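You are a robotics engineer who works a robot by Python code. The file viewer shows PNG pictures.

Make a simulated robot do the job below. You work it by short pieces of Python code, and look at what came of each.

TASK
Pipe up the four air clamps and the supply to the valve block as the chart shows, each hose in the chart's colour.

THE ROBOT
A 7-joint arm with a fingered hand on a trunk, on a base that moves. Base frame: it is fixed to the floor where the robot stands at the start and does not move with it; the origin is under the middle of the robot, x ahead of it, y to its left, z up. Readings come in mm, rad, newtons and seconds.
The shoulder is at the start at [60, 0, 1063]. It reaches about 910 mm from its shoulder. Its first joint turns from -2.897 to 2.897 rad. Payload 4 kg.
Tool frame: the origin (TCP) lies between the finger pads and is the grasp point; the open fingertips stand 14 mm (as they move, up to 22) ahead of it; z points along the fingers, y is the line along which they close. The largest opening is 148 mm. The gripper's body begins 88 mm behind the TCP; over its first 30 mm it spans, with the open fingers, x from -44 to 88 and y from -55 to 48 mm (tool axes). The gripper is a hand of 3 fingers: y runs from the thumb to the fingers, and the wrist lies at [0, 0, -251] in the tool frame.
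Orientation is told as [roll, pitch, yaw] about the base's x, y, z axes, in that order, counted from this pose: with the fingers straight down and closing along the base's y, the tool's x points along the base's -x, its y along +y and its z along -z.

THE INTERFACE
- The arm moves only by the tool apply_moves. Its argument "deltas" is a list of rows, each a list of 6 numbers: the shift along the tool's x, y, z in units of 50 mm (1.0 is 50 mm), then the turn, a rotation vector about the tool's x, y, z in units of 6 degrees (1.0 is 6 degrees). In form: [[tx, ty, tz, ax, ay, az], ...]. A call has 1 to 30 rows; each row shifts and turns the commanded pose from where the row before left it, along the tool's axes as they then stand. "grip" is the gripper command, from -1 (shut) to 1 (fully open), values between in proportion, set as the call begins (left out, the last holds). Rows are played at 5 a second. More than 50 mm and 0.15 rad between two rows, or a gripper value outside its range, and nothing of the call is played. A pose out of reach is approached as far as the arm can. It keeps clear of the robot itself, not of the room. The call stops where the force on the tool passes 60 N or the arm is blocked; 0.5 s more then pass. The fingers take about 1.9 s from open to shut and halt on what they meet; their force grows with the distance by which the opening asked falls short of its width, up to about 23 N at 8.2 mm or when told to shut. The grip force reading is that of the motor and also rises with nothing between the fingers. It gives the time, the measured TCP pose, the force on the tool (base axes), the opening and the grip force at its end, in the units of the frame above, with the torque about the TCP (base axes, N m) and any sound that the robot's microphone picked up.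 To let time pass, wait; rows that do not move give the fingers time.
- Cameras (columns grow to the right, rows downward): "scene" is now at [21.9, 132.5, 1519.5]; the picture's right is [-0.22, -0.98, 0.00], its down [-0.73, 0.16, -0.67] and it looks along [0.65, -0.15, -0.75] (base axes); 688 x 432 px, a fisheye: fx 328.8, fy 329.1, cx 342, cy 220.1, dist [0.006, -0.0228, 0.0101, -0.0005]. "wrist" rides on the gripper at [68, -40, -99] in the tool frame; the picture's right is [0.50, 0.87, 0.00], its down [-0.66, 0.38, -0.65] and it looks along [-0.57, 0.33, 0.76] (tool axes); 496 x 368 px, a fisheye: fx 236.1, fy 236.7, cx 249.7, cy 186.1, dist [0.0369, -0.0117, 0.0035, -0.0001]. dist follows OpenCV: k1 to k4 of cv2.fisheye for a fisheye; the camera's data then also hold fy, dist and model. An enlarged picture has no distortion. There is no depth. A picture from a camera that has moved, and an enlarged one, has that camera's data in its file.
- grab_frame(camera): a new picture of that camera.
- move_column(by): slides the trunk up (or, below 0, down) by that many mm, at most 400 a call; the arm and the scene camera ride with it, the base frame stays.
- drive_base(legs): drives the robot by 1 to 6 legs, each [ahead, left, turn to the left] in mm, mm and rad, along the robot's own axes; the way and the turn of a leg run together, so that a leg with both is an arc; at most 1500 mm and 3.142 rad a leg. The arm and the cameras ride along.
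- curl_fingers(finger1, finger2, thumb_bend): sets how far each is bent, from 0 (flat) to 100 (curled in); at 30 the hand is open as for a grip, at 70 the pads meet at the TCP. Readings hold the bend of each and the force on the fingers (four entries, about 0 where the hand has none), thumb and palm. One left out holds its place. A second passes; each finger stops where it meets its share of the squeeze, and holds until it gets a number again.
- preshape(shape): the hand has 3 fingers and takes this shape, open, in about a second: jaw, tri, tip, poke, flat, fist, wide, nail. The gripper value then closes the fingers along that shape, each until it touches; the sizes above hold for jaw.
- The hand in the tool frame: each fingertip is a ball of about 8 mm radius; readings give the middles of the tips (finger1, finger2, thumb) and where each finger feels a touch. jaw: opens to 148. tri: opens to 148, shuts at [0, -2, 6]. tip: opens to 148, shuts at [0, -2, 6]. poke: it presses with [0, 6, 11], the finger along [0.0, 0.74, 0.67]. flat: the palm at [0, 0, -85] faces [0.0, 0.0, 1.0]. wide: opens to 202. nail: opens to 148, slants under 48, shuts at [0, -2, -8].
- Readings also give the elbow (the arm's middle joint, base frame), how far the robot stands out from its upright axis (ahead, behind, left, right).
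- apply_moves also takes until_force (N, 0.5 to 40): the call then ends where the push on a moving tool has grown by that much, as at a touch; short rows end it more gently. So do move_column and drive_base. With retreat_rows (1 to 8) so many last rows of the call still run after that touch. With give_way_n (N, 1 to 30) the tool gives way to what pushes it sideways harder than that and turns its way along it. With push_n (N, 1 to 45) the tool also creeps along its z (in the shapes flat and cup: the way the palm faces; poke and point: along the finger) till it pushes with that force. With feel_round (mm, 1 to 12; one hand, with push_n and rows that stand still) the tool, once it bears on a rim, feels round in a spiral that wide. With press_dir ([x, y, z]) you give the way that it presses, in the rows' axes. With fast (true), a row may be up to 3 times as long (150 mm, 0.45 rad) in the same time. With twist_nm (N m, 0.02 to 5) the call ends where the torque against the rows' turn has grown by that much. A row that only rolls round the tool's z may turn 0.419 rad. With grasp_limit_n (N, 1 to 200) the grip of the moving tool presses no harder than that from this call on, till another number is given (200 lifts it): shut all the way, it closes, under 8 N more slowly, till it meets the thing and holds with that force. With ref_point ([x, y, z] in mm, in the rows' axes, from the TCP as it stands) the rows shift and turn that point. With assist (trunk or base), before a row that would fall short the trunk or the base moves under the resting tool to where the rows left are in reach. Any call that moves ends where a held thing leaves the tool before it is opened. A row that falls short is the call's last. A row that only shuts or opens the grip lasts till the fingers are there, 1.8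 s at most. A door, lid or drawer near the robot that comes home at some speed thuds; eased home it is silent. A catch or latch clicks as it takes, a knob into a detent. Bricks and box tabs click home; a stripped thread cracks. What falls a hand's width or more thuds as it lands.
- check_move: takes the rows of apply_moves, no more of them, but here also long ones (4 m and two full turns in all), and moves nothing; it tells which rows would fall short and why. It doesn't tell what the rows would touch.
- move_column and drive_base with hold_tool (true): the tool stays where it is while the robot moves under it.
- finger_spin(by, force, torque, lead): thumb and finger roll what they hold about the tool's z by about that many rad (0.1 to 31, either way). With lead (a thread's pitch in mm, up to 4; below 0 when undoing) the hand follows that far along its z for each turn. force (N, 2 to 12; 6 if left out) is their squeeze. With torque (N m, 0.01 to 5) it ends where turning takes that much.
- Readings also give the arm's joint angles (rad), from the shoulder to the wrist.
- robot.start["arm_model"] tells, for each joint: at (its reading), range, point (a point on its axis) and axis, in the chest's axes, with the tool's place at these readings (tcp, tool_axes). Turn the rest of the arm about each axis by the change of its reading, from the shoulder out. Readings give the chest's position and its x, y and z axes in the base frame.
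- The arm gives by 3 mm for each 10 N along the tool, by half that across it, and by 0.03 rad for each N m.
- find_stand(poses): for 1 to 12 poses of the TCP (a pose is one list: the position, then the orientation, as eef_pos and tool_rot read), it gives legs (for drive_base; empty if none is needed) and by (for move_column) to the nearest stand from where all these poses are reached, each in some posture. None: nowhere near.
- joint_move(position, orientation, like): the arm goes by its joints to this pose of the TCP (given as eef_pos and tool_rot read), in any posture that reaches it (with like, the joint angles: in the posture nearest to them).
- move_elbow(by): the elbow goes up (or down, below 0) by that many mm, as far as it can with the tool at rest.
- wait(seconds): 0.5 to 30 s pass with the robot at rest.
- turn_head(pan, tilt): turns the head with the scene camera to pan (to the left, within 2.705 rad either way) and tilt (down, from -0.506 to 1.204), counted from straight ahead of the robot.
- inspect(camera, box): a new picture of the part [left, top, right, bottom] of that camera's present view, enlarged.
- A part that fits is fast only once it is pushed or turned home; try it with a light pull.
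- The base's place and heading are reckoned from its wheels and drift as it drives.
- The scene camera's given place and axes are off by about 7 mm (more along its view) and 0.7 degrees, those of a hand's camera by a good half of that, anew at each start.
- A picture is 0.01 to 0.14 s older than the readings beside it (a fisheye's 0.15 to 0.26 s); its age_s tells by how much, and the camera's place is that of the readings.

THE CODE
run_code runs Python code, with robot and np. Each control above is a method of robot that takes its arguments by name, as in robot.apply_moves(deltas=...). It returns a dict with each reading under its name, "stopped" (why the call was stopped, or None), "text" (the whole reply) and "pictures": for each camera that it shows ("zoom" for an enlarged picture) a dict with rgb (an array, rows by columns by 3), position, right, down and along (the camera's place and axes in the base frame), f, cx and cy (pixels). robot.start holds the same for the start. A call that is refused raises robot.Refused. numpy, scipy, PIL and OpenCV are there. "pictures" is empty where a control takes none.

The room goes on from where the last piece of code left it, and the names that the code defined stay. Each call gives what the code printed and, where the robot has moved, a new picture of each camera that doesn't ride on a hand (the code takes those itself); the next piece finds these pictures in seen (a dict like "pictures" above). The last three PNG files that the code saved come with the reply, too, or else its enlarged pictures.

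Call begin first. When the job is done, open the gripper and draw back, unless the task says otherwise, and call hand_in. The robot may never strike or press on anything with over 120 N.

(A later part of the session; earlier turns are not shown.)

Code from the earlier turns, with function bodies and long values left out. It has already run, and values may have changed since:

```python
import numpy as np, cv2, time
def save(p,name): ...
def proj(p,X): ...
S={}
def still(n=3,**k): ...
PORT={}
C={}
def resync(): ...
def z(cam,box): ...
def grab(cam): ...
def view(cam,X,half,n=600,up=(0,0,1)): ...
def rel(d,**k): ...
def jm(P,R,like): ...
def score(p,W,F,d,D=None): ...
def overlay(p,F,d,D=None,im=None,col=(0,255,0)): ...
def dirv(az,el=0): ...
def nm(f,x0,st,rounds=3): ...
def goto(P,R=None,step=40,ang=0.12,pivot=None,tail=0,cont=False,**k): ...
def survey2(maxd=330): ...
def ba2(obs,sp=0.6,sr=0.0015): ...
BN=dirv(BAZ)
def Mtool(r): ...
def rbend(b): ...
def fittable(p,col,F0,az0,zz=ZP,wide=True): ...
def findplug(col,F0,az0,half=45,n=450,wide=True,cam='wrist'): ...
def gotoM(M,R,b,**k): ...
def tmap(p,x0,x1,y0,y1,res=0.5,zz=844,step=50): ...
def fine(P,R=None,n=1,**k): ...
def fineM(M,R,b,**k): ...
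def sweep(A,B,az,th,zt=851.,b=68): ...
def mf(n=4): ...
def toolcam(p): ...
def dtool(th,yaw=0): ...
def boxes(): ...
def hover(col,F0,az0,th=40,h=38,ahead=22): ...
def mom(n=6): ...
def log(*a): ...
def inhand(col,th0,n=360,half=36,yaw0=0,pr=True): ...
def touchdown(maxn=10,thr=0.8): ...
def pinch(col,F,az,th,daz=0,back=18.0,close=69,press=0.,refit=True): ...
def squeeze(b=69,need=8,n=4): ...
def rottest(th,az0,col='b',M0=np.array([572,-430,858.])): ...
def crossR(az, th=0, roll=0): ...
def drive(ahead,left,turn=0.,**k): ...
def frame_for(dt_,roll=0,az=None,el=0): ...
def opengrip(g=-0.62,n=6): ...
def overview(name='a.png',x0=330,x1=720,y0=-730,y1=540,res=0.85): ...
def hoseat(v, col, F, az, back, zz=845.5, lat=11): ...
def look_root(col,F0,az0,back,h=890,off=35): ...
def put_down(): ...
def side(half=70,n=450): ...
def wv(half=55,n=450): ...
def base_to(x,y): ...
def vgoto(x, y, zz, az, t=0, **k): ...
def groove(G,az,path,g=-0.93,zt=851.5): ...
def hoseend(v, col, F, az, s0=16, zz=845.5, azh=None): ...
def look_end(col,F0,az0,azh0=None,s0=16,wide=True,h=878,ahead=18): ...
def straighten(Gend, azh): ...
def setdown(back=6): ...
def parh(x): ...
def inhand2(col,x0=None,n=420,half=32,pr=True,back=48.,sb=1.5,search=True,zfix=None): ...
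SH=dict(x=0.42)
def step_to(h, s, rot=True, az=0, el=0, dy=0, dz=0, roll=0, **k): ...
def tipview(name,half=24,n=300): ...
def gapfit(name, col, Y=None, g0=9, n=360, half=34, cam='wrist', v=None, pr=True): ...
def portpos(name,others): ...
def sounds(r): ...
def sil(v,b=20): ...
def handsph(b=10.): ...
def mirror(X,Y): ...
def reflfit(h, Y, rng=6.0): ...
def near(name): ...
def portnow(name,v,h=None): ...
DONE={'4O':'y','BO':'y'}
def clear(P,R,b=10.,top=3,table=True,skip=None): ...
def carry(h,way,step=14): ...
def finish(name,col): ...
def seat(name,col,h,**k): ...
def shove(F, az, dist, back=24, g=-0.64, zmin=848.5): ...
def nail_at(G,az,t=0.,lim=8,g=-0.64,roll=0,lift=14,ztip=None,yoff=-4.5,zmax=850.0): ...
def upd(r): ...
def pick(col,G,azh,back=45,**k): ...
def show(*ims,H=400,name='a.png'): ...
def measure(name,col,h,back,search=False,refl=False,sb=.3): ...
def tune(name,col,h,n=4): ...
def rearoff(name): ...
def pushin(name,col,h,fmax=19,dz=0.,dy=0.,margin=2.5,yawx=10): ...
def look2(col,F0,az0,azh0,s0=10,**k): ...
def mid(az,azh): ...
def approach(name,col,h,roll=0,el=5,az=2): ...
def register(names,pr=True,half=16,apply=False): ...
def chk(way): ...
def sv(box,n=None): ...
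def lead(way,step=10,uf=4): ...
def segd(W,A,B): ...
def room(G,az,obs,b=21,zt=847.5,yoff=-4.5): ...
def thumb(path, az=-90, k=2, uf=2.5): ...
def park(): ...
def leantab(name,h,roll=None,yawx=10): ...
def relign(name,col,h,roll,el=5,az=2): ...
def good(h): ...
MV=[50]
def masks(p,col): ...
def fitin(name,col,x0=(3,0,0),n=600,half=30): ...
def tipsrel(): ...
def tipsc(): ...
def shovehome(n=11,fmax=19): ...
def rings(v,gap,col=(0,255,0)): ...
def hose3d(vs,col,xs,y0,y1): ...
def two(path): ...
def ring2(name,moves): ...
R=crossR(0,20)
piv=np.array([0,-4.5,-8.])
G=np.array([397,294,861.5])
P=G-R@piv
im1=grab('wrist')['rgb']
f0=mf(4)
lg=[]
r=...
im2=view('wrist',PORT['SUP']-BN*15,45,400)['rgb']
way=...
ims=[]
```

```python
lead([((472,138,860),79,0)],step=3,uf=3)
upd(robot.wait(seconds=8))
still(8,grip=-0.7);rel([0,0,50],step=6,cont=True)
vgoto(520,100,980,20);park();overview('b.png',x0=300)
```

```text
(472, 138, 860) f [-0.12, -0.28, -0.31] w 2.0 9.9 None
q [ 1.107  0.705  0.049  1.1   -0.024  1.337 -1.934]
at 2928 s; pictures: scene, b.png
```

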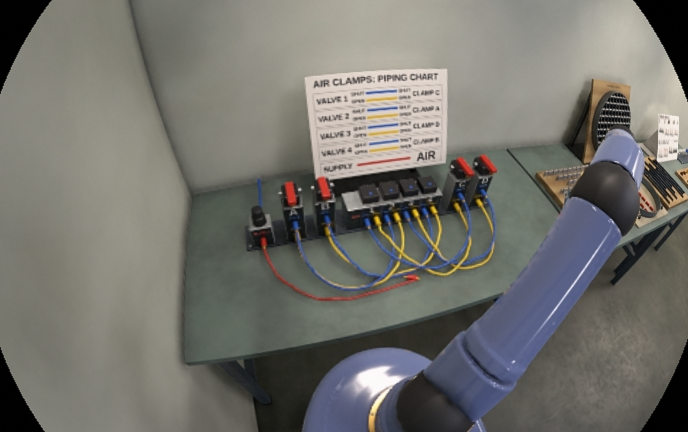

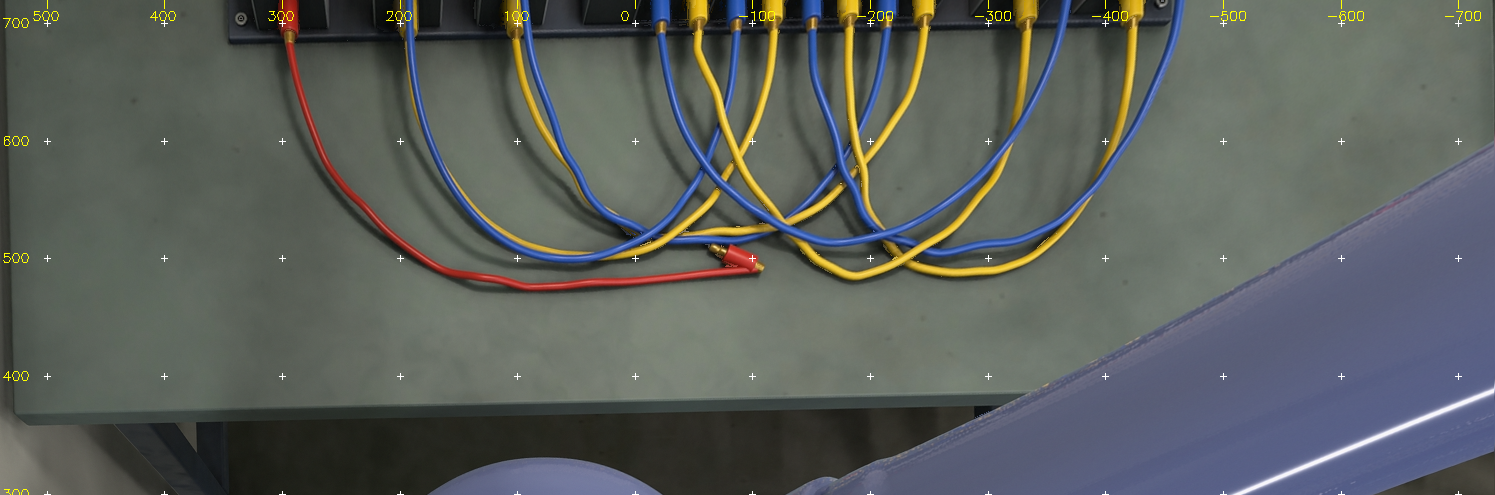

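```python
vgoto(520,-100,1020,10)
base_to(70,-200)
vgoto(500,-100,980,60);still(10,grip=1);vgoto(440,-30,935,90)
im=tmap(grab('wrist'),370,580,-170,30,res=0.35,zz=846);save(im,'a.png');print(S['q'])
```

```text
base [64.5, -199.2, -0.003]  [515.0, 342.0, 326.0, 325.0]
[ 0.117  0.445  0.714  2.213 -0.487  0.637 -2.197]
at 2941 s; pictures: scene, a.png
```

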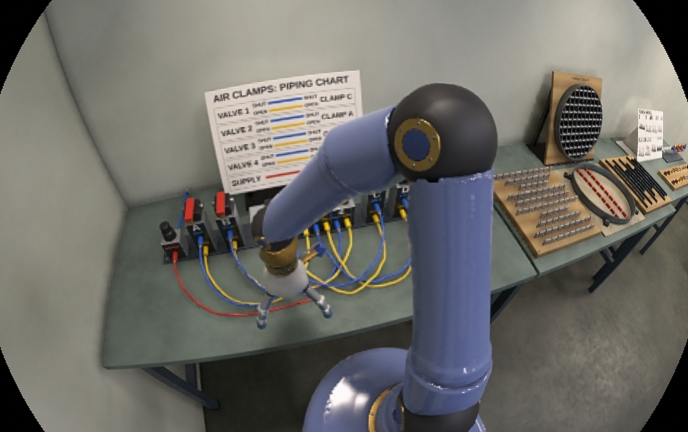

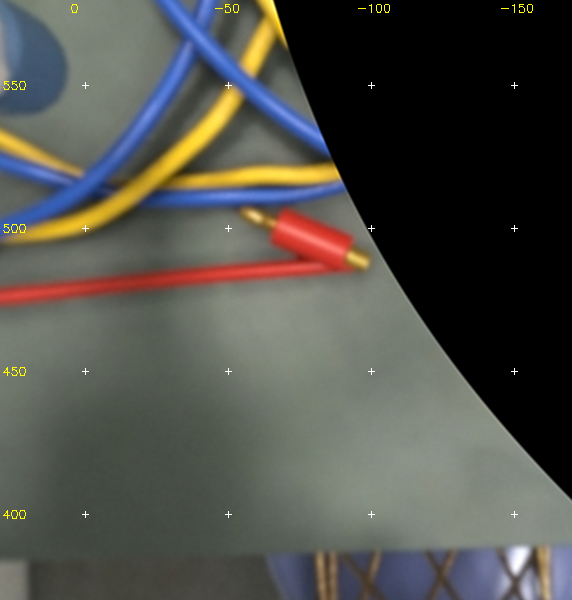

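```python
thumb([(496,-43,851.5),(490,-43,850),(470,-41,849.5),(451,-37,849.5)],az=90)
vgoto(440,-20,935,90)
im=tmap(grab('wrist'),370,540,-150,30,res=0.35,zz=846);save(im,'a.png');print(S['q'])
```

```text
land [496.8 -43.2 852.2] None
[ 0.091  0.459  0.712  2.197 -0.503  0.653 -2.164]
at 2952 s; pictures: scene, a.png
```

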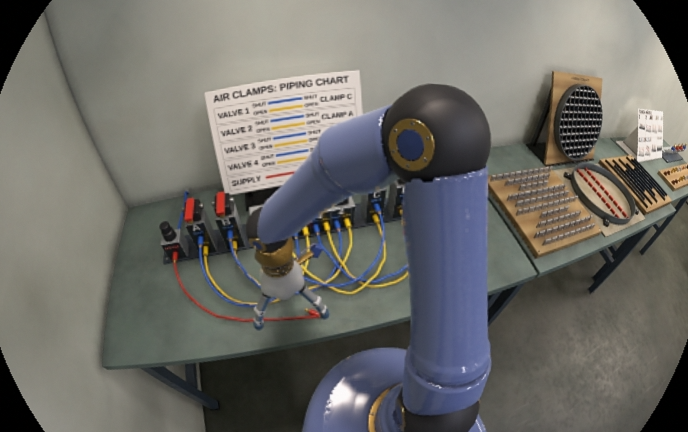

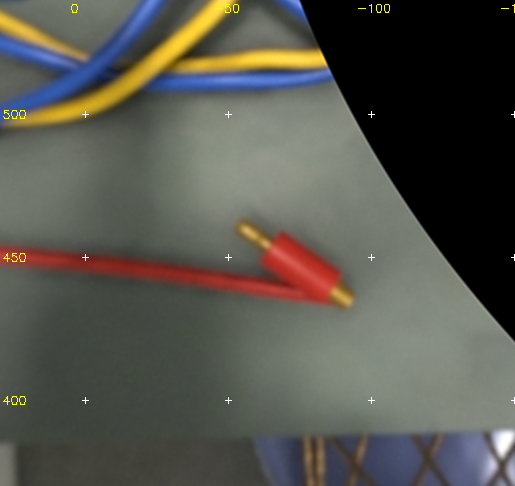

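```python
A=np.array([434,-93.])
path=[(451,-49,853),(457,-55,850.5)]+[(*(A+[-3*min(1,(50-a)/100),0]+42*dirv(a)[:2]),849.5) for a in (45,30,15,0,-15,-30,-45,-58,-70,-80)]
thumb(path,az=90)
rel([0,0,60]);still(8,grip=-0.6);vgoto(500,-90,960,0);vgoto(470,-80,925,-95)
im=tmap(grab('wrist'),370,540,-190,-10,res=0.35,zz=846);save(im,'a.png');print(S['q'])
```

```text
land [451.2 -49.7 853.8] None
goto off by [15.007  4.762  3.7  ] 0.009 
[-0.276  0.403  0.068  2.185 -0.047  0.559  0.471]
at 2982 s; pictures: scene, a.png
```

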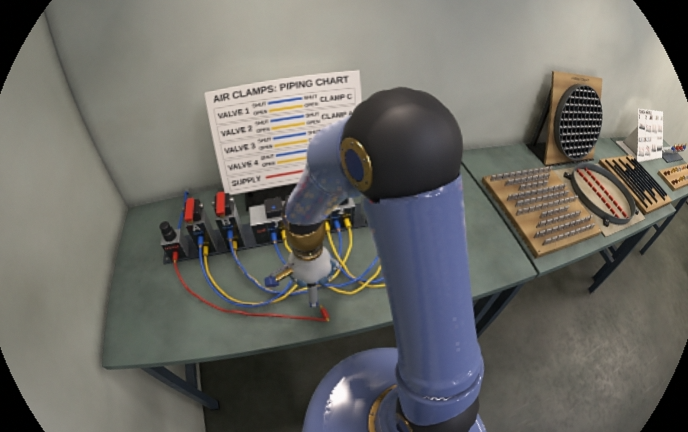

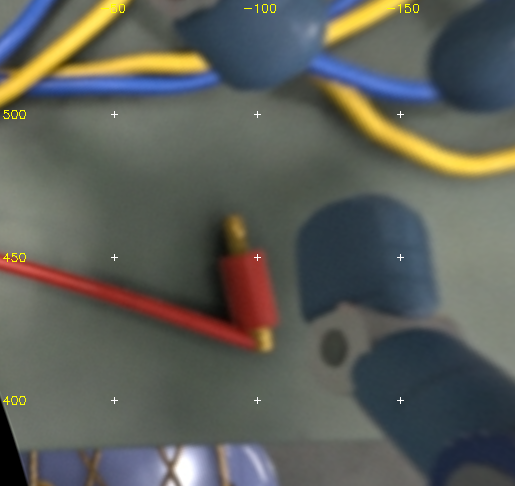

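```python
vgoto(500,-90,960,0);vgoto(430,-85,930,75);still(10,grip=1);resync()
A=np.array([418,-102.])
thumb([(*(A+31*dirv(a)[:2]),850.5) for a in (46,35,22,10,-2,-10)],az=75)
rel([0,0,50]);still(8,grip=-0.58);vgoto(440,-100,925,-40)
im=tmap(grab('wrist'),370,540,-190,-10,res=0.35,zz=846);save(im,'a.png');print(S['q'])
```

```text
land [439.9 -76.7 849.3] None
[-0.024  0.344  0.318  2.314 -0.209  0.511 -0.361]
at 3012 s; pictures: scene, a.png
```

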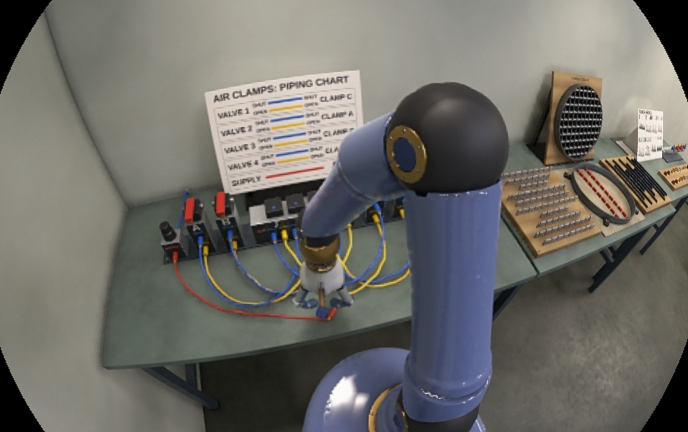

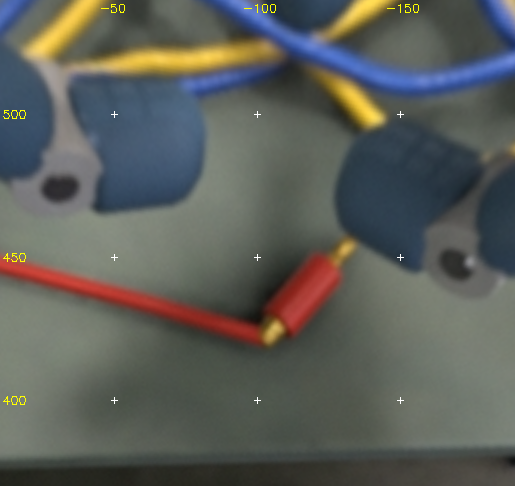

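```python
F,az,q=fittable(view('wrist',[437,-115,847],50,500,up=(1,0,0)),'r',[447,-124,847],-40);print(F,az,q)
Gb=F-dirv(az)*11
ok=nail_at(Gb,az,g=-0.56,ztip=850.5,lift=3,lim=6)
E=F-dirv(az)*34;R=C['R'];Et=R.T@(np.array([E[0],E[1],C['P'][2]])-C['P'])
for e_,a_ in (((428,-102),-60),((438,-100),-80),((446,-98),-96)):
    R=crossR(a_);goto(np.array([e_[0],e_[1],C['P'][2]])-R@Et,R,step=3,ang=0.05,tail=1,cont=True)
print(S['r']['gripper_width'],S['r']['force'])
upd(robot.wait(seconds=3))
rel([0,0,-4],step=1.5,until_force=2.5);still(8,grip=-0.56);rel([0,0,35],step=8,cont=True)
F,az,G,azh,im0=look2('r',[443,-132],-96,-96,s0=9.0);show(im0)
```

```text
[ 446.012 -123.665  847.   ] -41.47795539647627 0.905172055784734
  nail z [850.7 851.1 851.1] -> [851.7 850.7 850.9] w 13.8 lifted w 14.4 gf 6.3
13.8 [0.9, -0.6, -0.8]
  F [ 444.  -128.2  847. ] az -85.5 q 0.83 G [442.9 -85.4 845.5] azh -95.4
at 3034 s; pictures: scene, a.png
```

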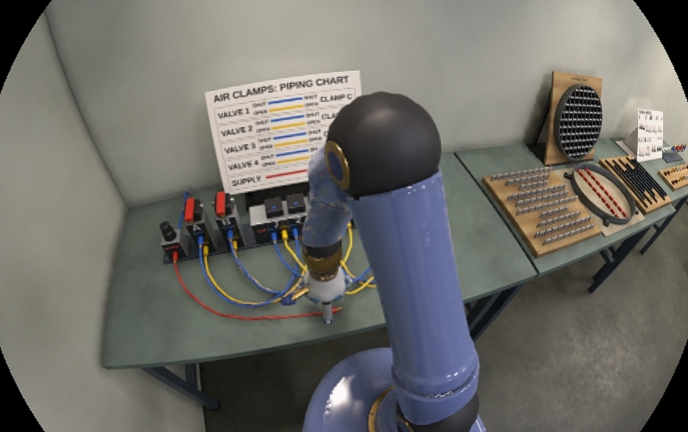

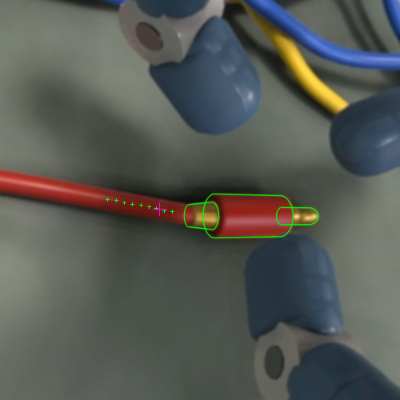

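```python
h,ok=pick('r',G,-88,back=45,g=-0.62,lim=10);print(ok,S['r']['fingertips'],S['r']['finger forces'],S['q'])
im1=h['im']
if ok:
    p=PORT['AIR'];print(p)
    rel([0,0,45],step=8)
    carry(h,[([490,-95,935],-70),([560,-35,942],-42),([620,15,930],-12,-8),([p[0]-40,p[1]+3,p[2]+10],1,-21)],step=10)
    print(register([n for n in near('AIR') if n not in DONE]),SH['x'])
    show(im1,grab('wrist')['rgb'])
else: show(im1)
```

```text
nail z [848.8 848.  847.4] -> [847.3 849.6 847.1] w 6.2 lifted w 5.2 gf 4.8
  inhand F [-46.8  -5.3  -1.4] el -6.4 yaw -2.1 q 0.66 tip [-61.2  -5.8   0.2] gf 4.8 1.0
False [[7.8, 6.1, -7.9], [-6.2, 5.5, -8.5], [-0.3, -11.7, -7.9]] [0.1, 1.0, 0.0, 0.0, 0.1, 0.1] [-0.34   0.538 -0.002  2.286  0.003  0.309  0.302]
at 3046 s; pictures: scene, a.png
```

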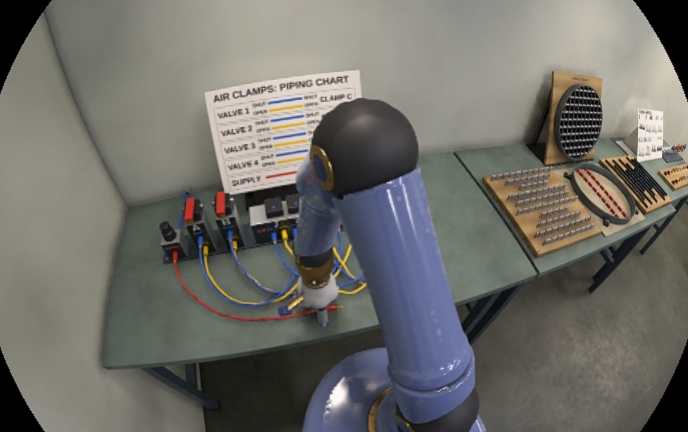

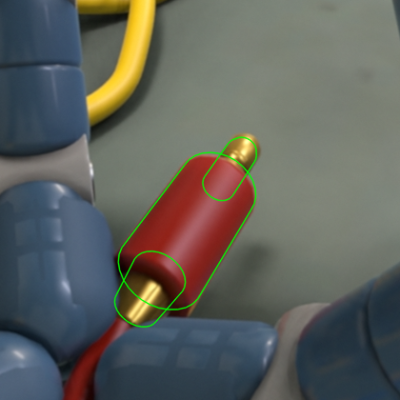

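```python
masks1=masks
def masks(p,col):
    W,_=masks1(p,col)
    if col=='r':
        hsv=cv2.cvtColor(cv2.GaussianBlur(p['rgb'],(0,0),0.8),cv2.COLOR_RGB2HSV).astype(float);hh=hsv[...,0]*2;s_=hsv[...,1]/255;v_=hsv[...,2]
        W[((hh<16)|(hh>335))&(((s_>0.18)&(v_>115))|((s_>0.55)&(v_>45)&(MV[0]<=50)))]=1
    return W,None
h=dict(inhand2('r',x0=h['x'],back=45,sb=1),back=45);im1=h['im']
p=PORT['AIR'];print(p)
rel([0,0,45],step=8)
carry(h,[([490,-95,935],-70),([560,-35,942],-42),([620,15,930],-12,-8),([p[0]-42,p[1]+3,p[2]+10],1,-21)],step=10)
print(register([n for n in near('AIR') if n not in DONE]),SH['x'])
show(im1,grab('wrist')['rgb'])
```

```text
inhand F [-46.6  -5.4  -1.6] el -6.1 yaw -2.1 q 0.86 tip [-61.   -5.9  -0. ] gf 4.8 1.0
[685.555  32.127 882.972]
  rings 1
[ 0.  -2.6  1. ] 0.0
at 3055 s; pictures: scene, a.png
```

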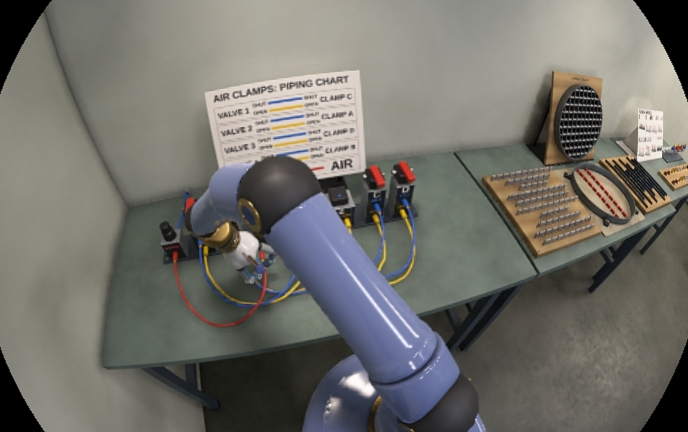

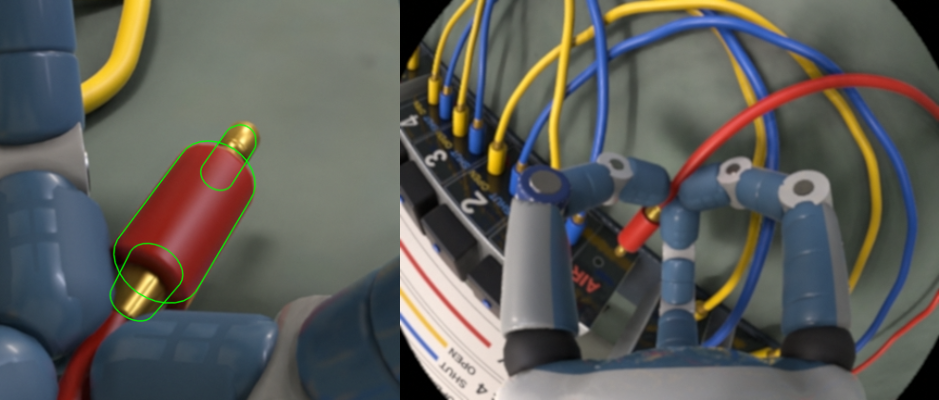

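```python
mv=[[0,0,0],[-3,-28,14],[-3,18,26],[6,10,-40]]
P=C['P'].copy()
for m in mv: P=P+m;print(clear(P,C['R'],b=10,top=1))
X=ring2('AIR',mv)
d=X-PORT['AIR'];d[2]=0;print(d)
if np.abs(d).max()<9:
    for n in PORT: PORT[n]=PORT[n]+d
    SH.update(x=0.,yz=np.zeros(3))
    MV[0]=110
    h=approach('AIR','r',h,roll=-21);good(h);leantab('AIR',h)
    show(h['im'])
```

```text
[(33.5, 'plugBS', (-45, 26, -41))]
[(49.1, 'plug1S', (-27, 16, -14))]
[(54.2, 'plugBS', (-45, 26, -41))]
[(33.5, 'plugBS', (-45, 26, -41))]
[685.6  29.5 883.9] 0.92
[685.6  28.9 883.2] 0.93
[685.6  25.6 886.6] 0.29
[685.6  28.3 883.1] 0.93
tri [684.9  28.9 883.8] [0.76 0.16 0.62]
[-0.701 -3.251  0.   ]
  rings 1
  tip-port [-4.9  0.3 -0.9] axis az 2.7 el 5.0 hand el -3.2 yaw -2.7 back 45.0 q 0.88 ring 0.81 refl -1.50 (16)
  tip-port [-7.7 -0.3  3.5] axis az 2.4 el 4.5 hand el -3.8 yaw -2.8 back 41.6 q 0.86 ring 0.75 refl -4.50 (23)
  tip-port [-4.7  1.5  1.5] axis az 2.4 el 5.4 hand el -2.9 yaw -3.1 back 40.5 q 0.82 ring 0.74 refl -1.50 (34)
  tip-port [-2.9 -0.5 -0.4] axis az 2.3 el 5.6 hand el -2.8 yaw -3.3 back 40.3 q 0.79 ring 0.75 refl -0.25 (28)
  check 0.0 27.63641 [-2.9 -0.5 -0.4]
None 0 [(1.8, 'clB', (-42, 24, -57)), (2.5, 'block', (-33, 19, -23))]
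None 4 [(2.0, 'clB', (-45, 26, -41)), (2.1, 'plug1S', (0, -32, -14))]
None 8 [(1.5, 'plug1S', (0, -32, -14)), (2.9, 'clB', (-45, 26, -41))]
None 12 [(0.8, 'plug1S', (0, -32, -14)), (5.3, 'clB', (-45, 26, -41))]
None 16 [(0.3, 'plug1S', (0, -32, -14)), (7.9, 'clB', (-45, 26, -41))]
None 20 [(0.0, 'plug1S', (0, -32, -14)), (10.0, 'clB', (-45, 26, -41))]
at 3069 s; pictures: scene, a.png
```

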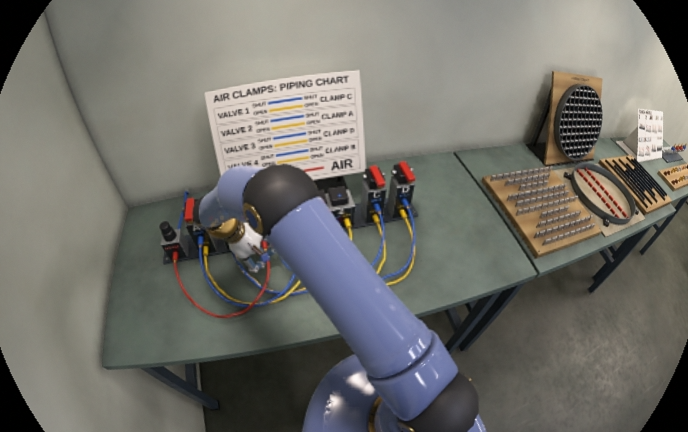

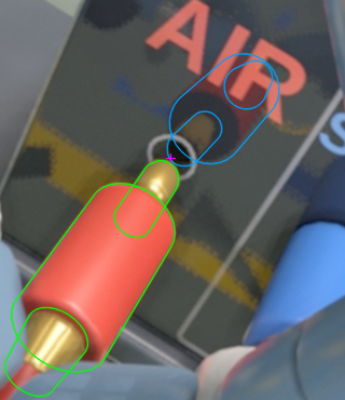

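```python
hh=inhand2('r',x0=h['x'],back=45,sb=4,half=40,n=520)
bk=float(np.linalg.norm(hh['F']-34*hh['d']-[0,-3.5,-6.5])+34);print('back',bk)
best=[]
for dx in (0,1.5,3,4.5,6):
    SH['x']=dx;SH['yz']=np.array([0,dx*0.3,-dx*0.55])
    Y_,s_=portnow('AIR',hh['v'],hh);t,sc,u=reflfit(hh,Y_,6);print(dx,Y_.round(1),round(s_,2),t,sc)
show(hh['im'])
```

```text
inhand F [-39.7  -7.2  -6.9] el -2.9 yaw -3.4 q 0.79 tip [-54.2  -8.1  -6.2] gf 4.0 0.9
back 40.45610015561394
0 [684.9  29.5 884. ] 0.75 0.5 26.492205
1.5 [686.4  29.6 883.1] 0.76 1.5 27.047998
3 [687.9  29.8 882.2] 0.77 3.25 27.898535
4.5 [689.4  29.9 881.3] 0.77 5.0 28.087841
6 [690.9  30.1 880.4] 0.76 5.75 26.027588
at 3069 s; pictures: a.png
```

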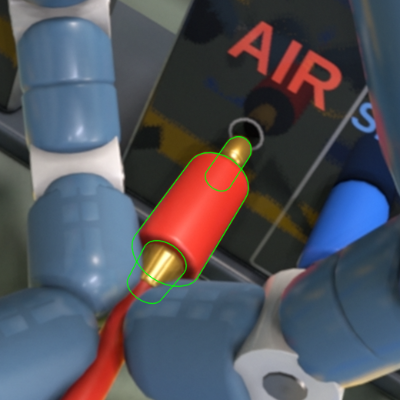

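```python
for n in PORT: PORT[n]=PORT[n]+[3.2,0.9,0]
SH.update(x=0.,yz=np.array([0,0,-0.8]))
h['back']=43.4
h=measure('AIR','r',h,43.4);print(h['e'],h['F'])
h=tune('AIR','r',h);good(h)
for yx in (0,4,10):
    print('yawx',yx);leantab('AIR',h,None,yx)
show(h['im'])
```

```text
[-2.547 -0.399 -1.004] [-42.953  -6.45   -4.554]
  tip-port [-2.9 -0.4 -0.6] axis az 2.5 el 5.0 hand el -3.3 yaw -2.9 back 43.0 q 0.85 ring 0.77 refl -0.50 (29)
  check 0.0 29.29904 [-2.9 -0.4 -0.6]
yawx 0
None 0 [(3.3, 'clB', (-45, 26, -41)), (5.0, 'block', (-33, 19, -23))]
None 4 [(3.8, 'clB', (-45, 26, -41)), (5.4, 'plug1S', (0, -32, -14))]
None 8 [(4.7, 'clB', (-45, 26, -41)), (5.5, 'plug1S', (0, -32, -14))]
None 12 [(5.6, 'plug1S', (0, -32, -14)), (5.7, 'clB', (-45, 26, -41))]
None 16 [(5.7, 'plug1S', (0, -32, -14)), (7.0, 'clB', (-45, 26, -41))]
None 20 [(5.9, 'plug1S', (0, -32, -14)), (8.6, 'clB', (-45, 26, -41))]
yawx 4
None 0 [(3.3, 'clB', (-45, 26, -41)), (5.0, 'block', (-33, 19, -23))]
None 4 [(3.6, 'clB', (-45, 26, -41)), (4.6, 'plug1S', (0, -32, -14))]
None 8 [(4.3, 'plug1S', (0, -32, -14)), (5.0, 'clB', (-45, 26, -41))]
None 12 [(4.3, 'plug1S', (0, -32, -14)), (6.5, 'clB', (-45, 26, -41))]
None 16 [(4.3, 'plug1S', (0, -32, -14)), (8.3, 'clB', (-45, 26, -41))]
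None 20 [(4.3, 'plug1S', (0, -32, -14)), (10.1, 'clB', (-45, 26, -41))]
yawx 10
None 0 [(3.3, 'clB', (-45, 26, -41)), (5.0, 'block', (-33, 19, -23))]
None 4 [(3.6, 'clB', (-45, 26, -41)), (4.6, 'plug1S', (0, -32, -14))]
None 8 [(3.8, 'plug1S', (0, -32, -14)), (5.5, 'clB', (-45, 26, -41))]
None 12 [(2.9, 'plug1S', (0, -32, -14)), (8.4, 'clB', (-45, 26, -41))]
None 16 [(2.3, 'plug1S', (0, -32, -14)), (11.3, 'clB', (-45, 26, -41))]
None 20 [(2.2, 'plug1S', (0, -32, -14)), (13.5, 'clB', (-45, 26, -41))]
at 3069 s; pictures: a.png
```

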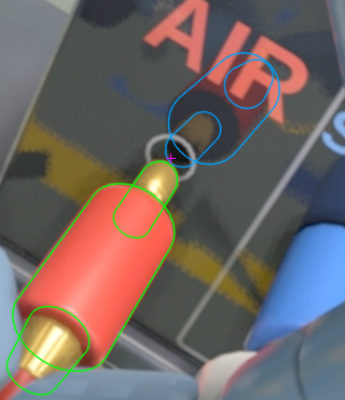

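```python
ok,im=seat('AIR','r',h,margin=4.5,yawx=1.5);print(ok);show(im)
if ok: MV[0]=50;park();overview('b.png')
```

```text
lean 8 -0.5:-0.2 1.5:-0.1 3:-0.4 4.2:0.1 5.4:1.1 6.6:2.1 7.2:3.0 7.8:3.1 8.4:3.6 9.9:2.1 11.4:4.0 12.9:5.8 14.4:7.3 15.9:8.5 17.4:11.0 18.9:9.3 ['heard: snap']
  pull [-5.3, -1.5, 0.6, 2.3]
  gap 3.2 az 2.7 el 0.9 [-0.1 -0.1]
  DONE ['4O', 'BO', '4S', 'BS', '3O', 'DO', '3S', 'DS', '2O', 'AO', '2S', 'AS', '1O', 'CO', 'CS', '1S', 'SUP']
True
q [ 1.051  0.709 -0.028  1.082  0.012  1.349 -1.953]
at 3108 s; pictures: scene, a.png, b.png
```

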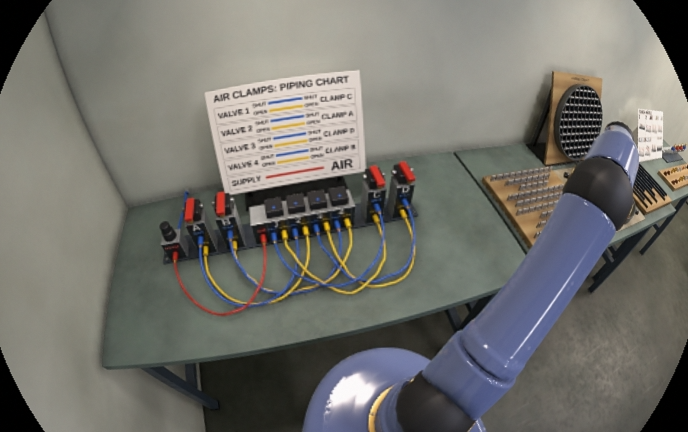

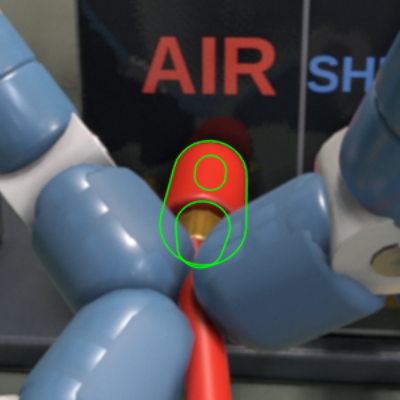

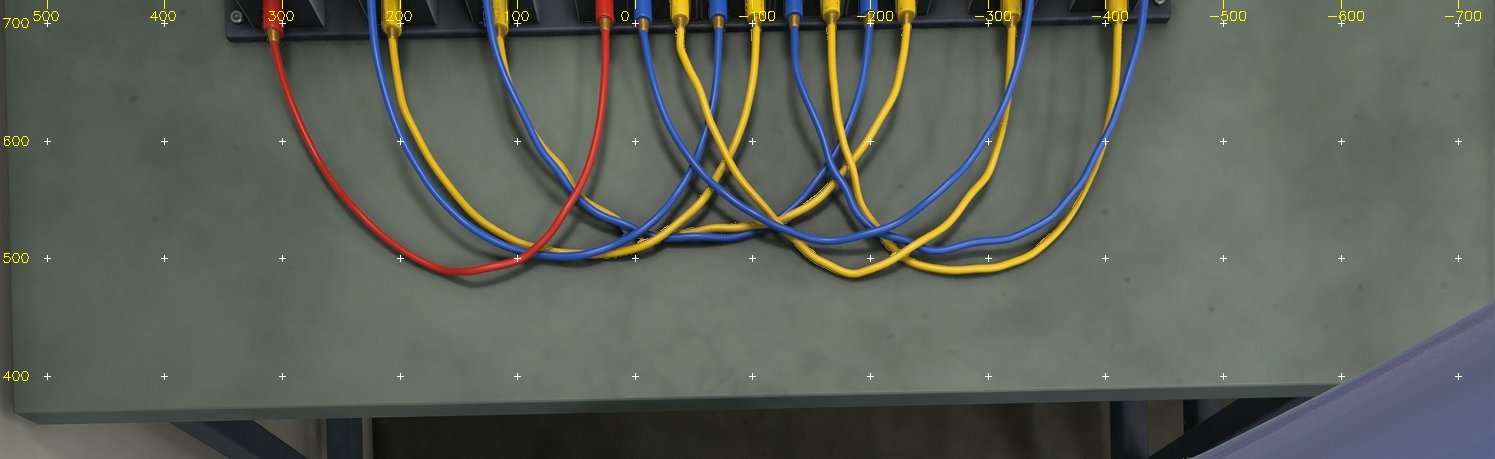

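```python
g=grab('scene')
def zg(names,half):
    c=np.mean([PORT[n]-BN*10 for n in names],axis=0);u=proj(g,c[None])[0]
    return z('scene',[u[0]-half,u[1]-half,u[0]+half,u[1]+half])['rgb']
save(np.hstack([zg(['AIR','1S','1O','2S','2O'],30),zg(['3S','3O','4S','4O'],30)]),'a.png')
save(np.hstack([zg(['SUP','AS','AO','BS','BO'],46),zg(['CS','CO','DS','DO'],34)]),'b.png')
save(z('scene',[195,55,375,205])['rgb'],'c.png')
```

```text
at 3108 s; pictures: a.png, b.png, c.png
```

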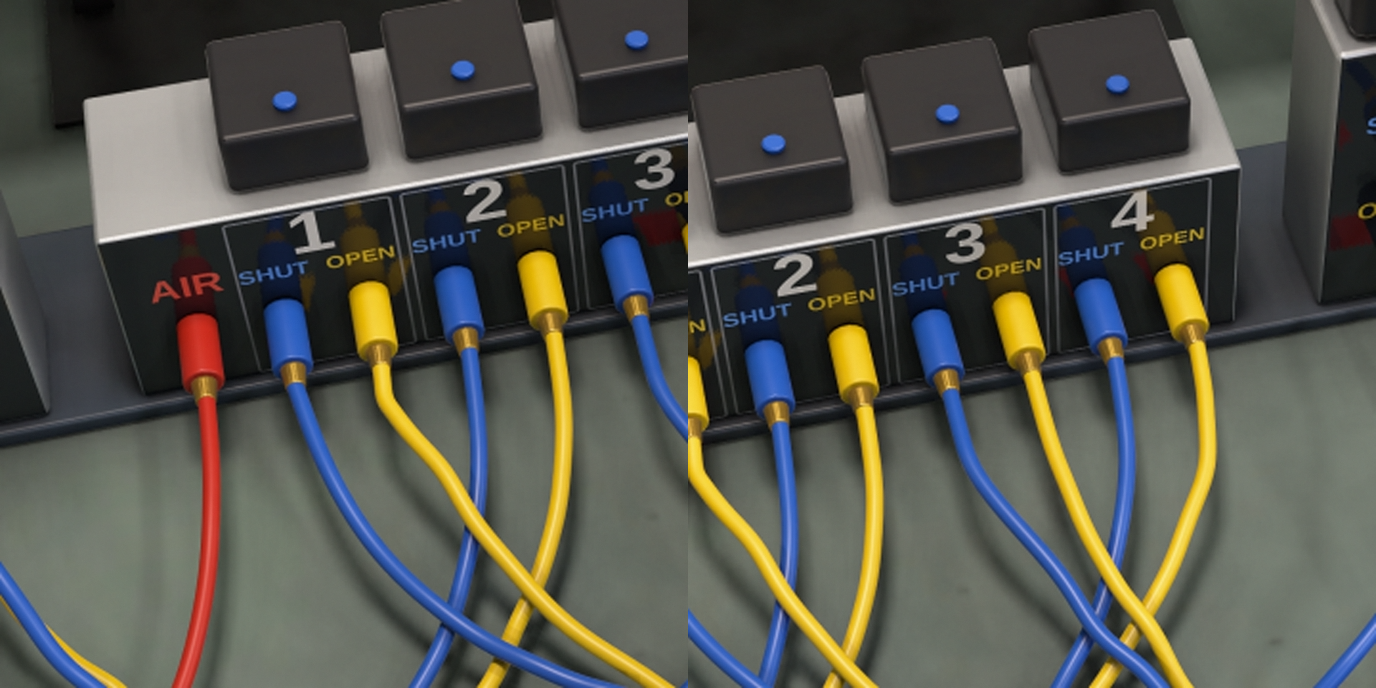

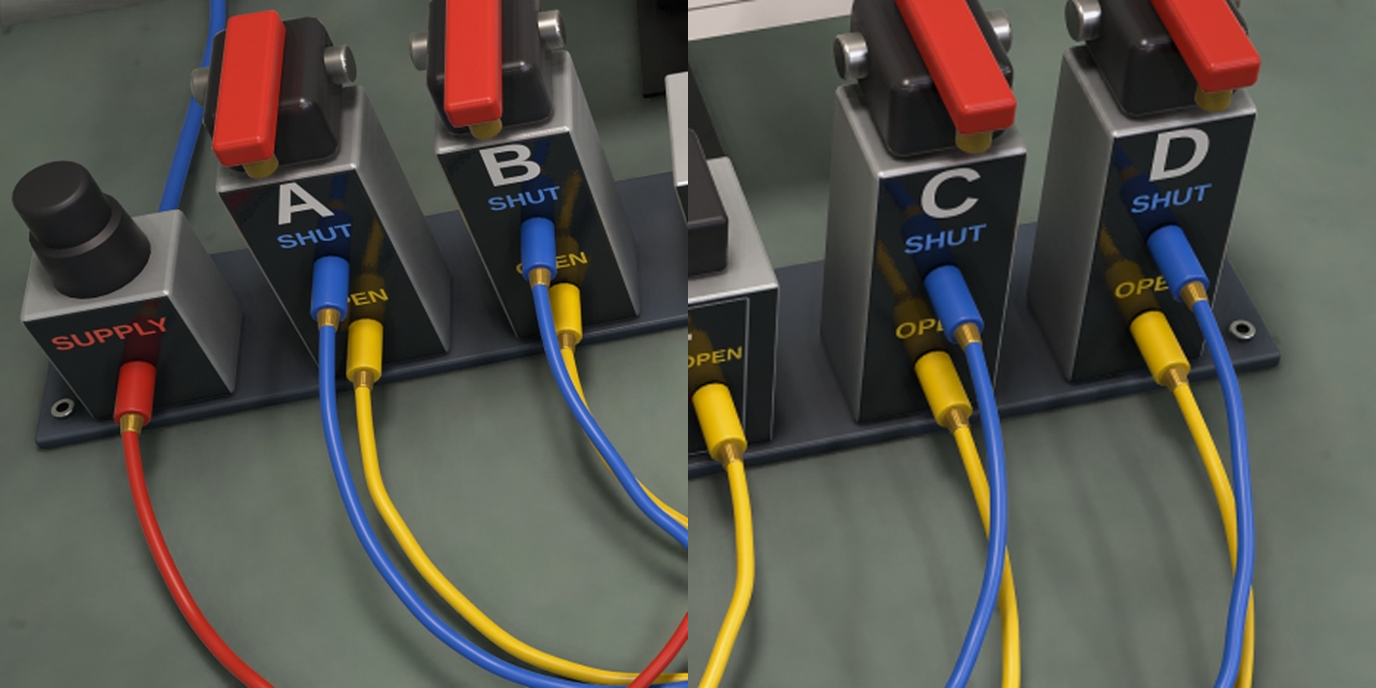

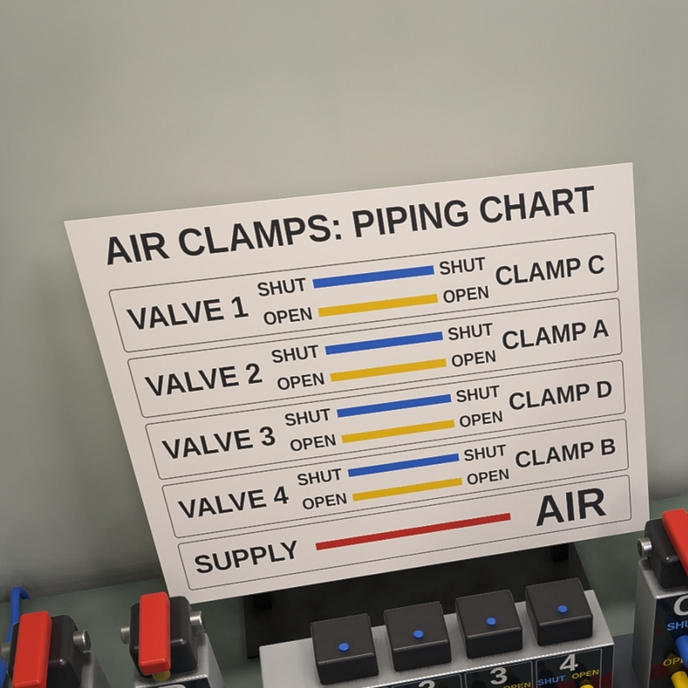

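```python
DONE['AIR']='r'
still(10,grip=1)
vgoto(300,-680,1120,-40)
r=upd(robot.wait(seconds=5));print(r['eef_pos'],r['gripper_width'],sounds(r),len(DONE))
save(z('scene',[150,140,430,350])['rgb'],'a.png')
```

```text
[299.6, -680.0, 1122.3] 147.4 [] 18
at 3118 s; pictures: scene, a.png
```

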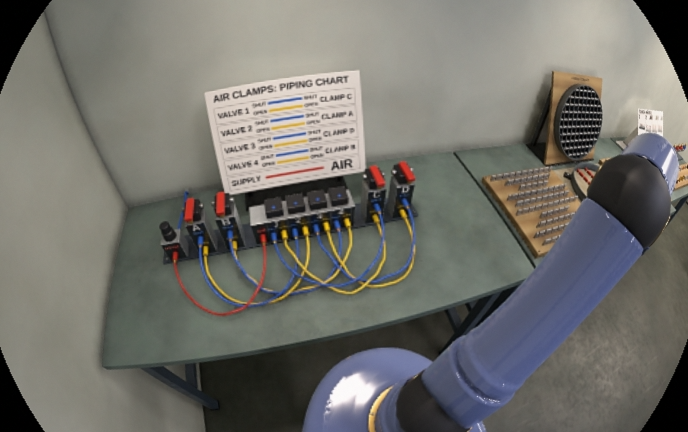

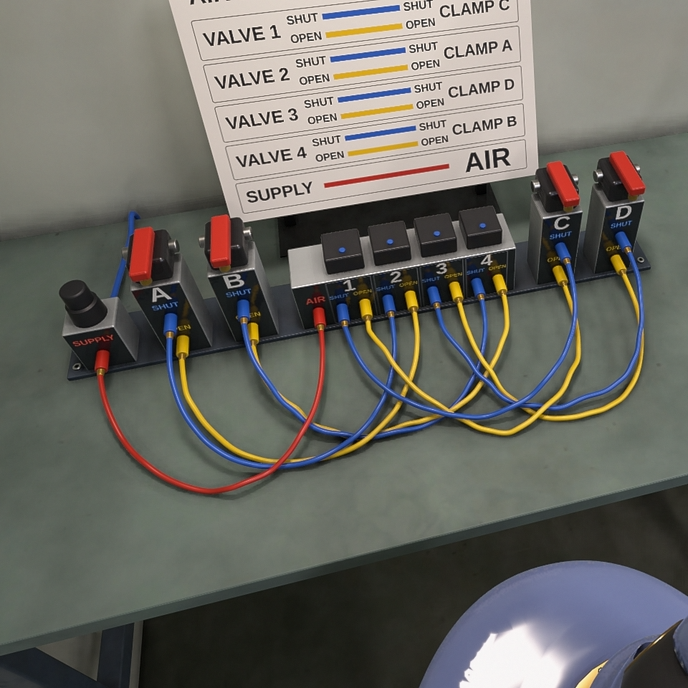

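Request:
hand_in()

```text
Handed in.
```

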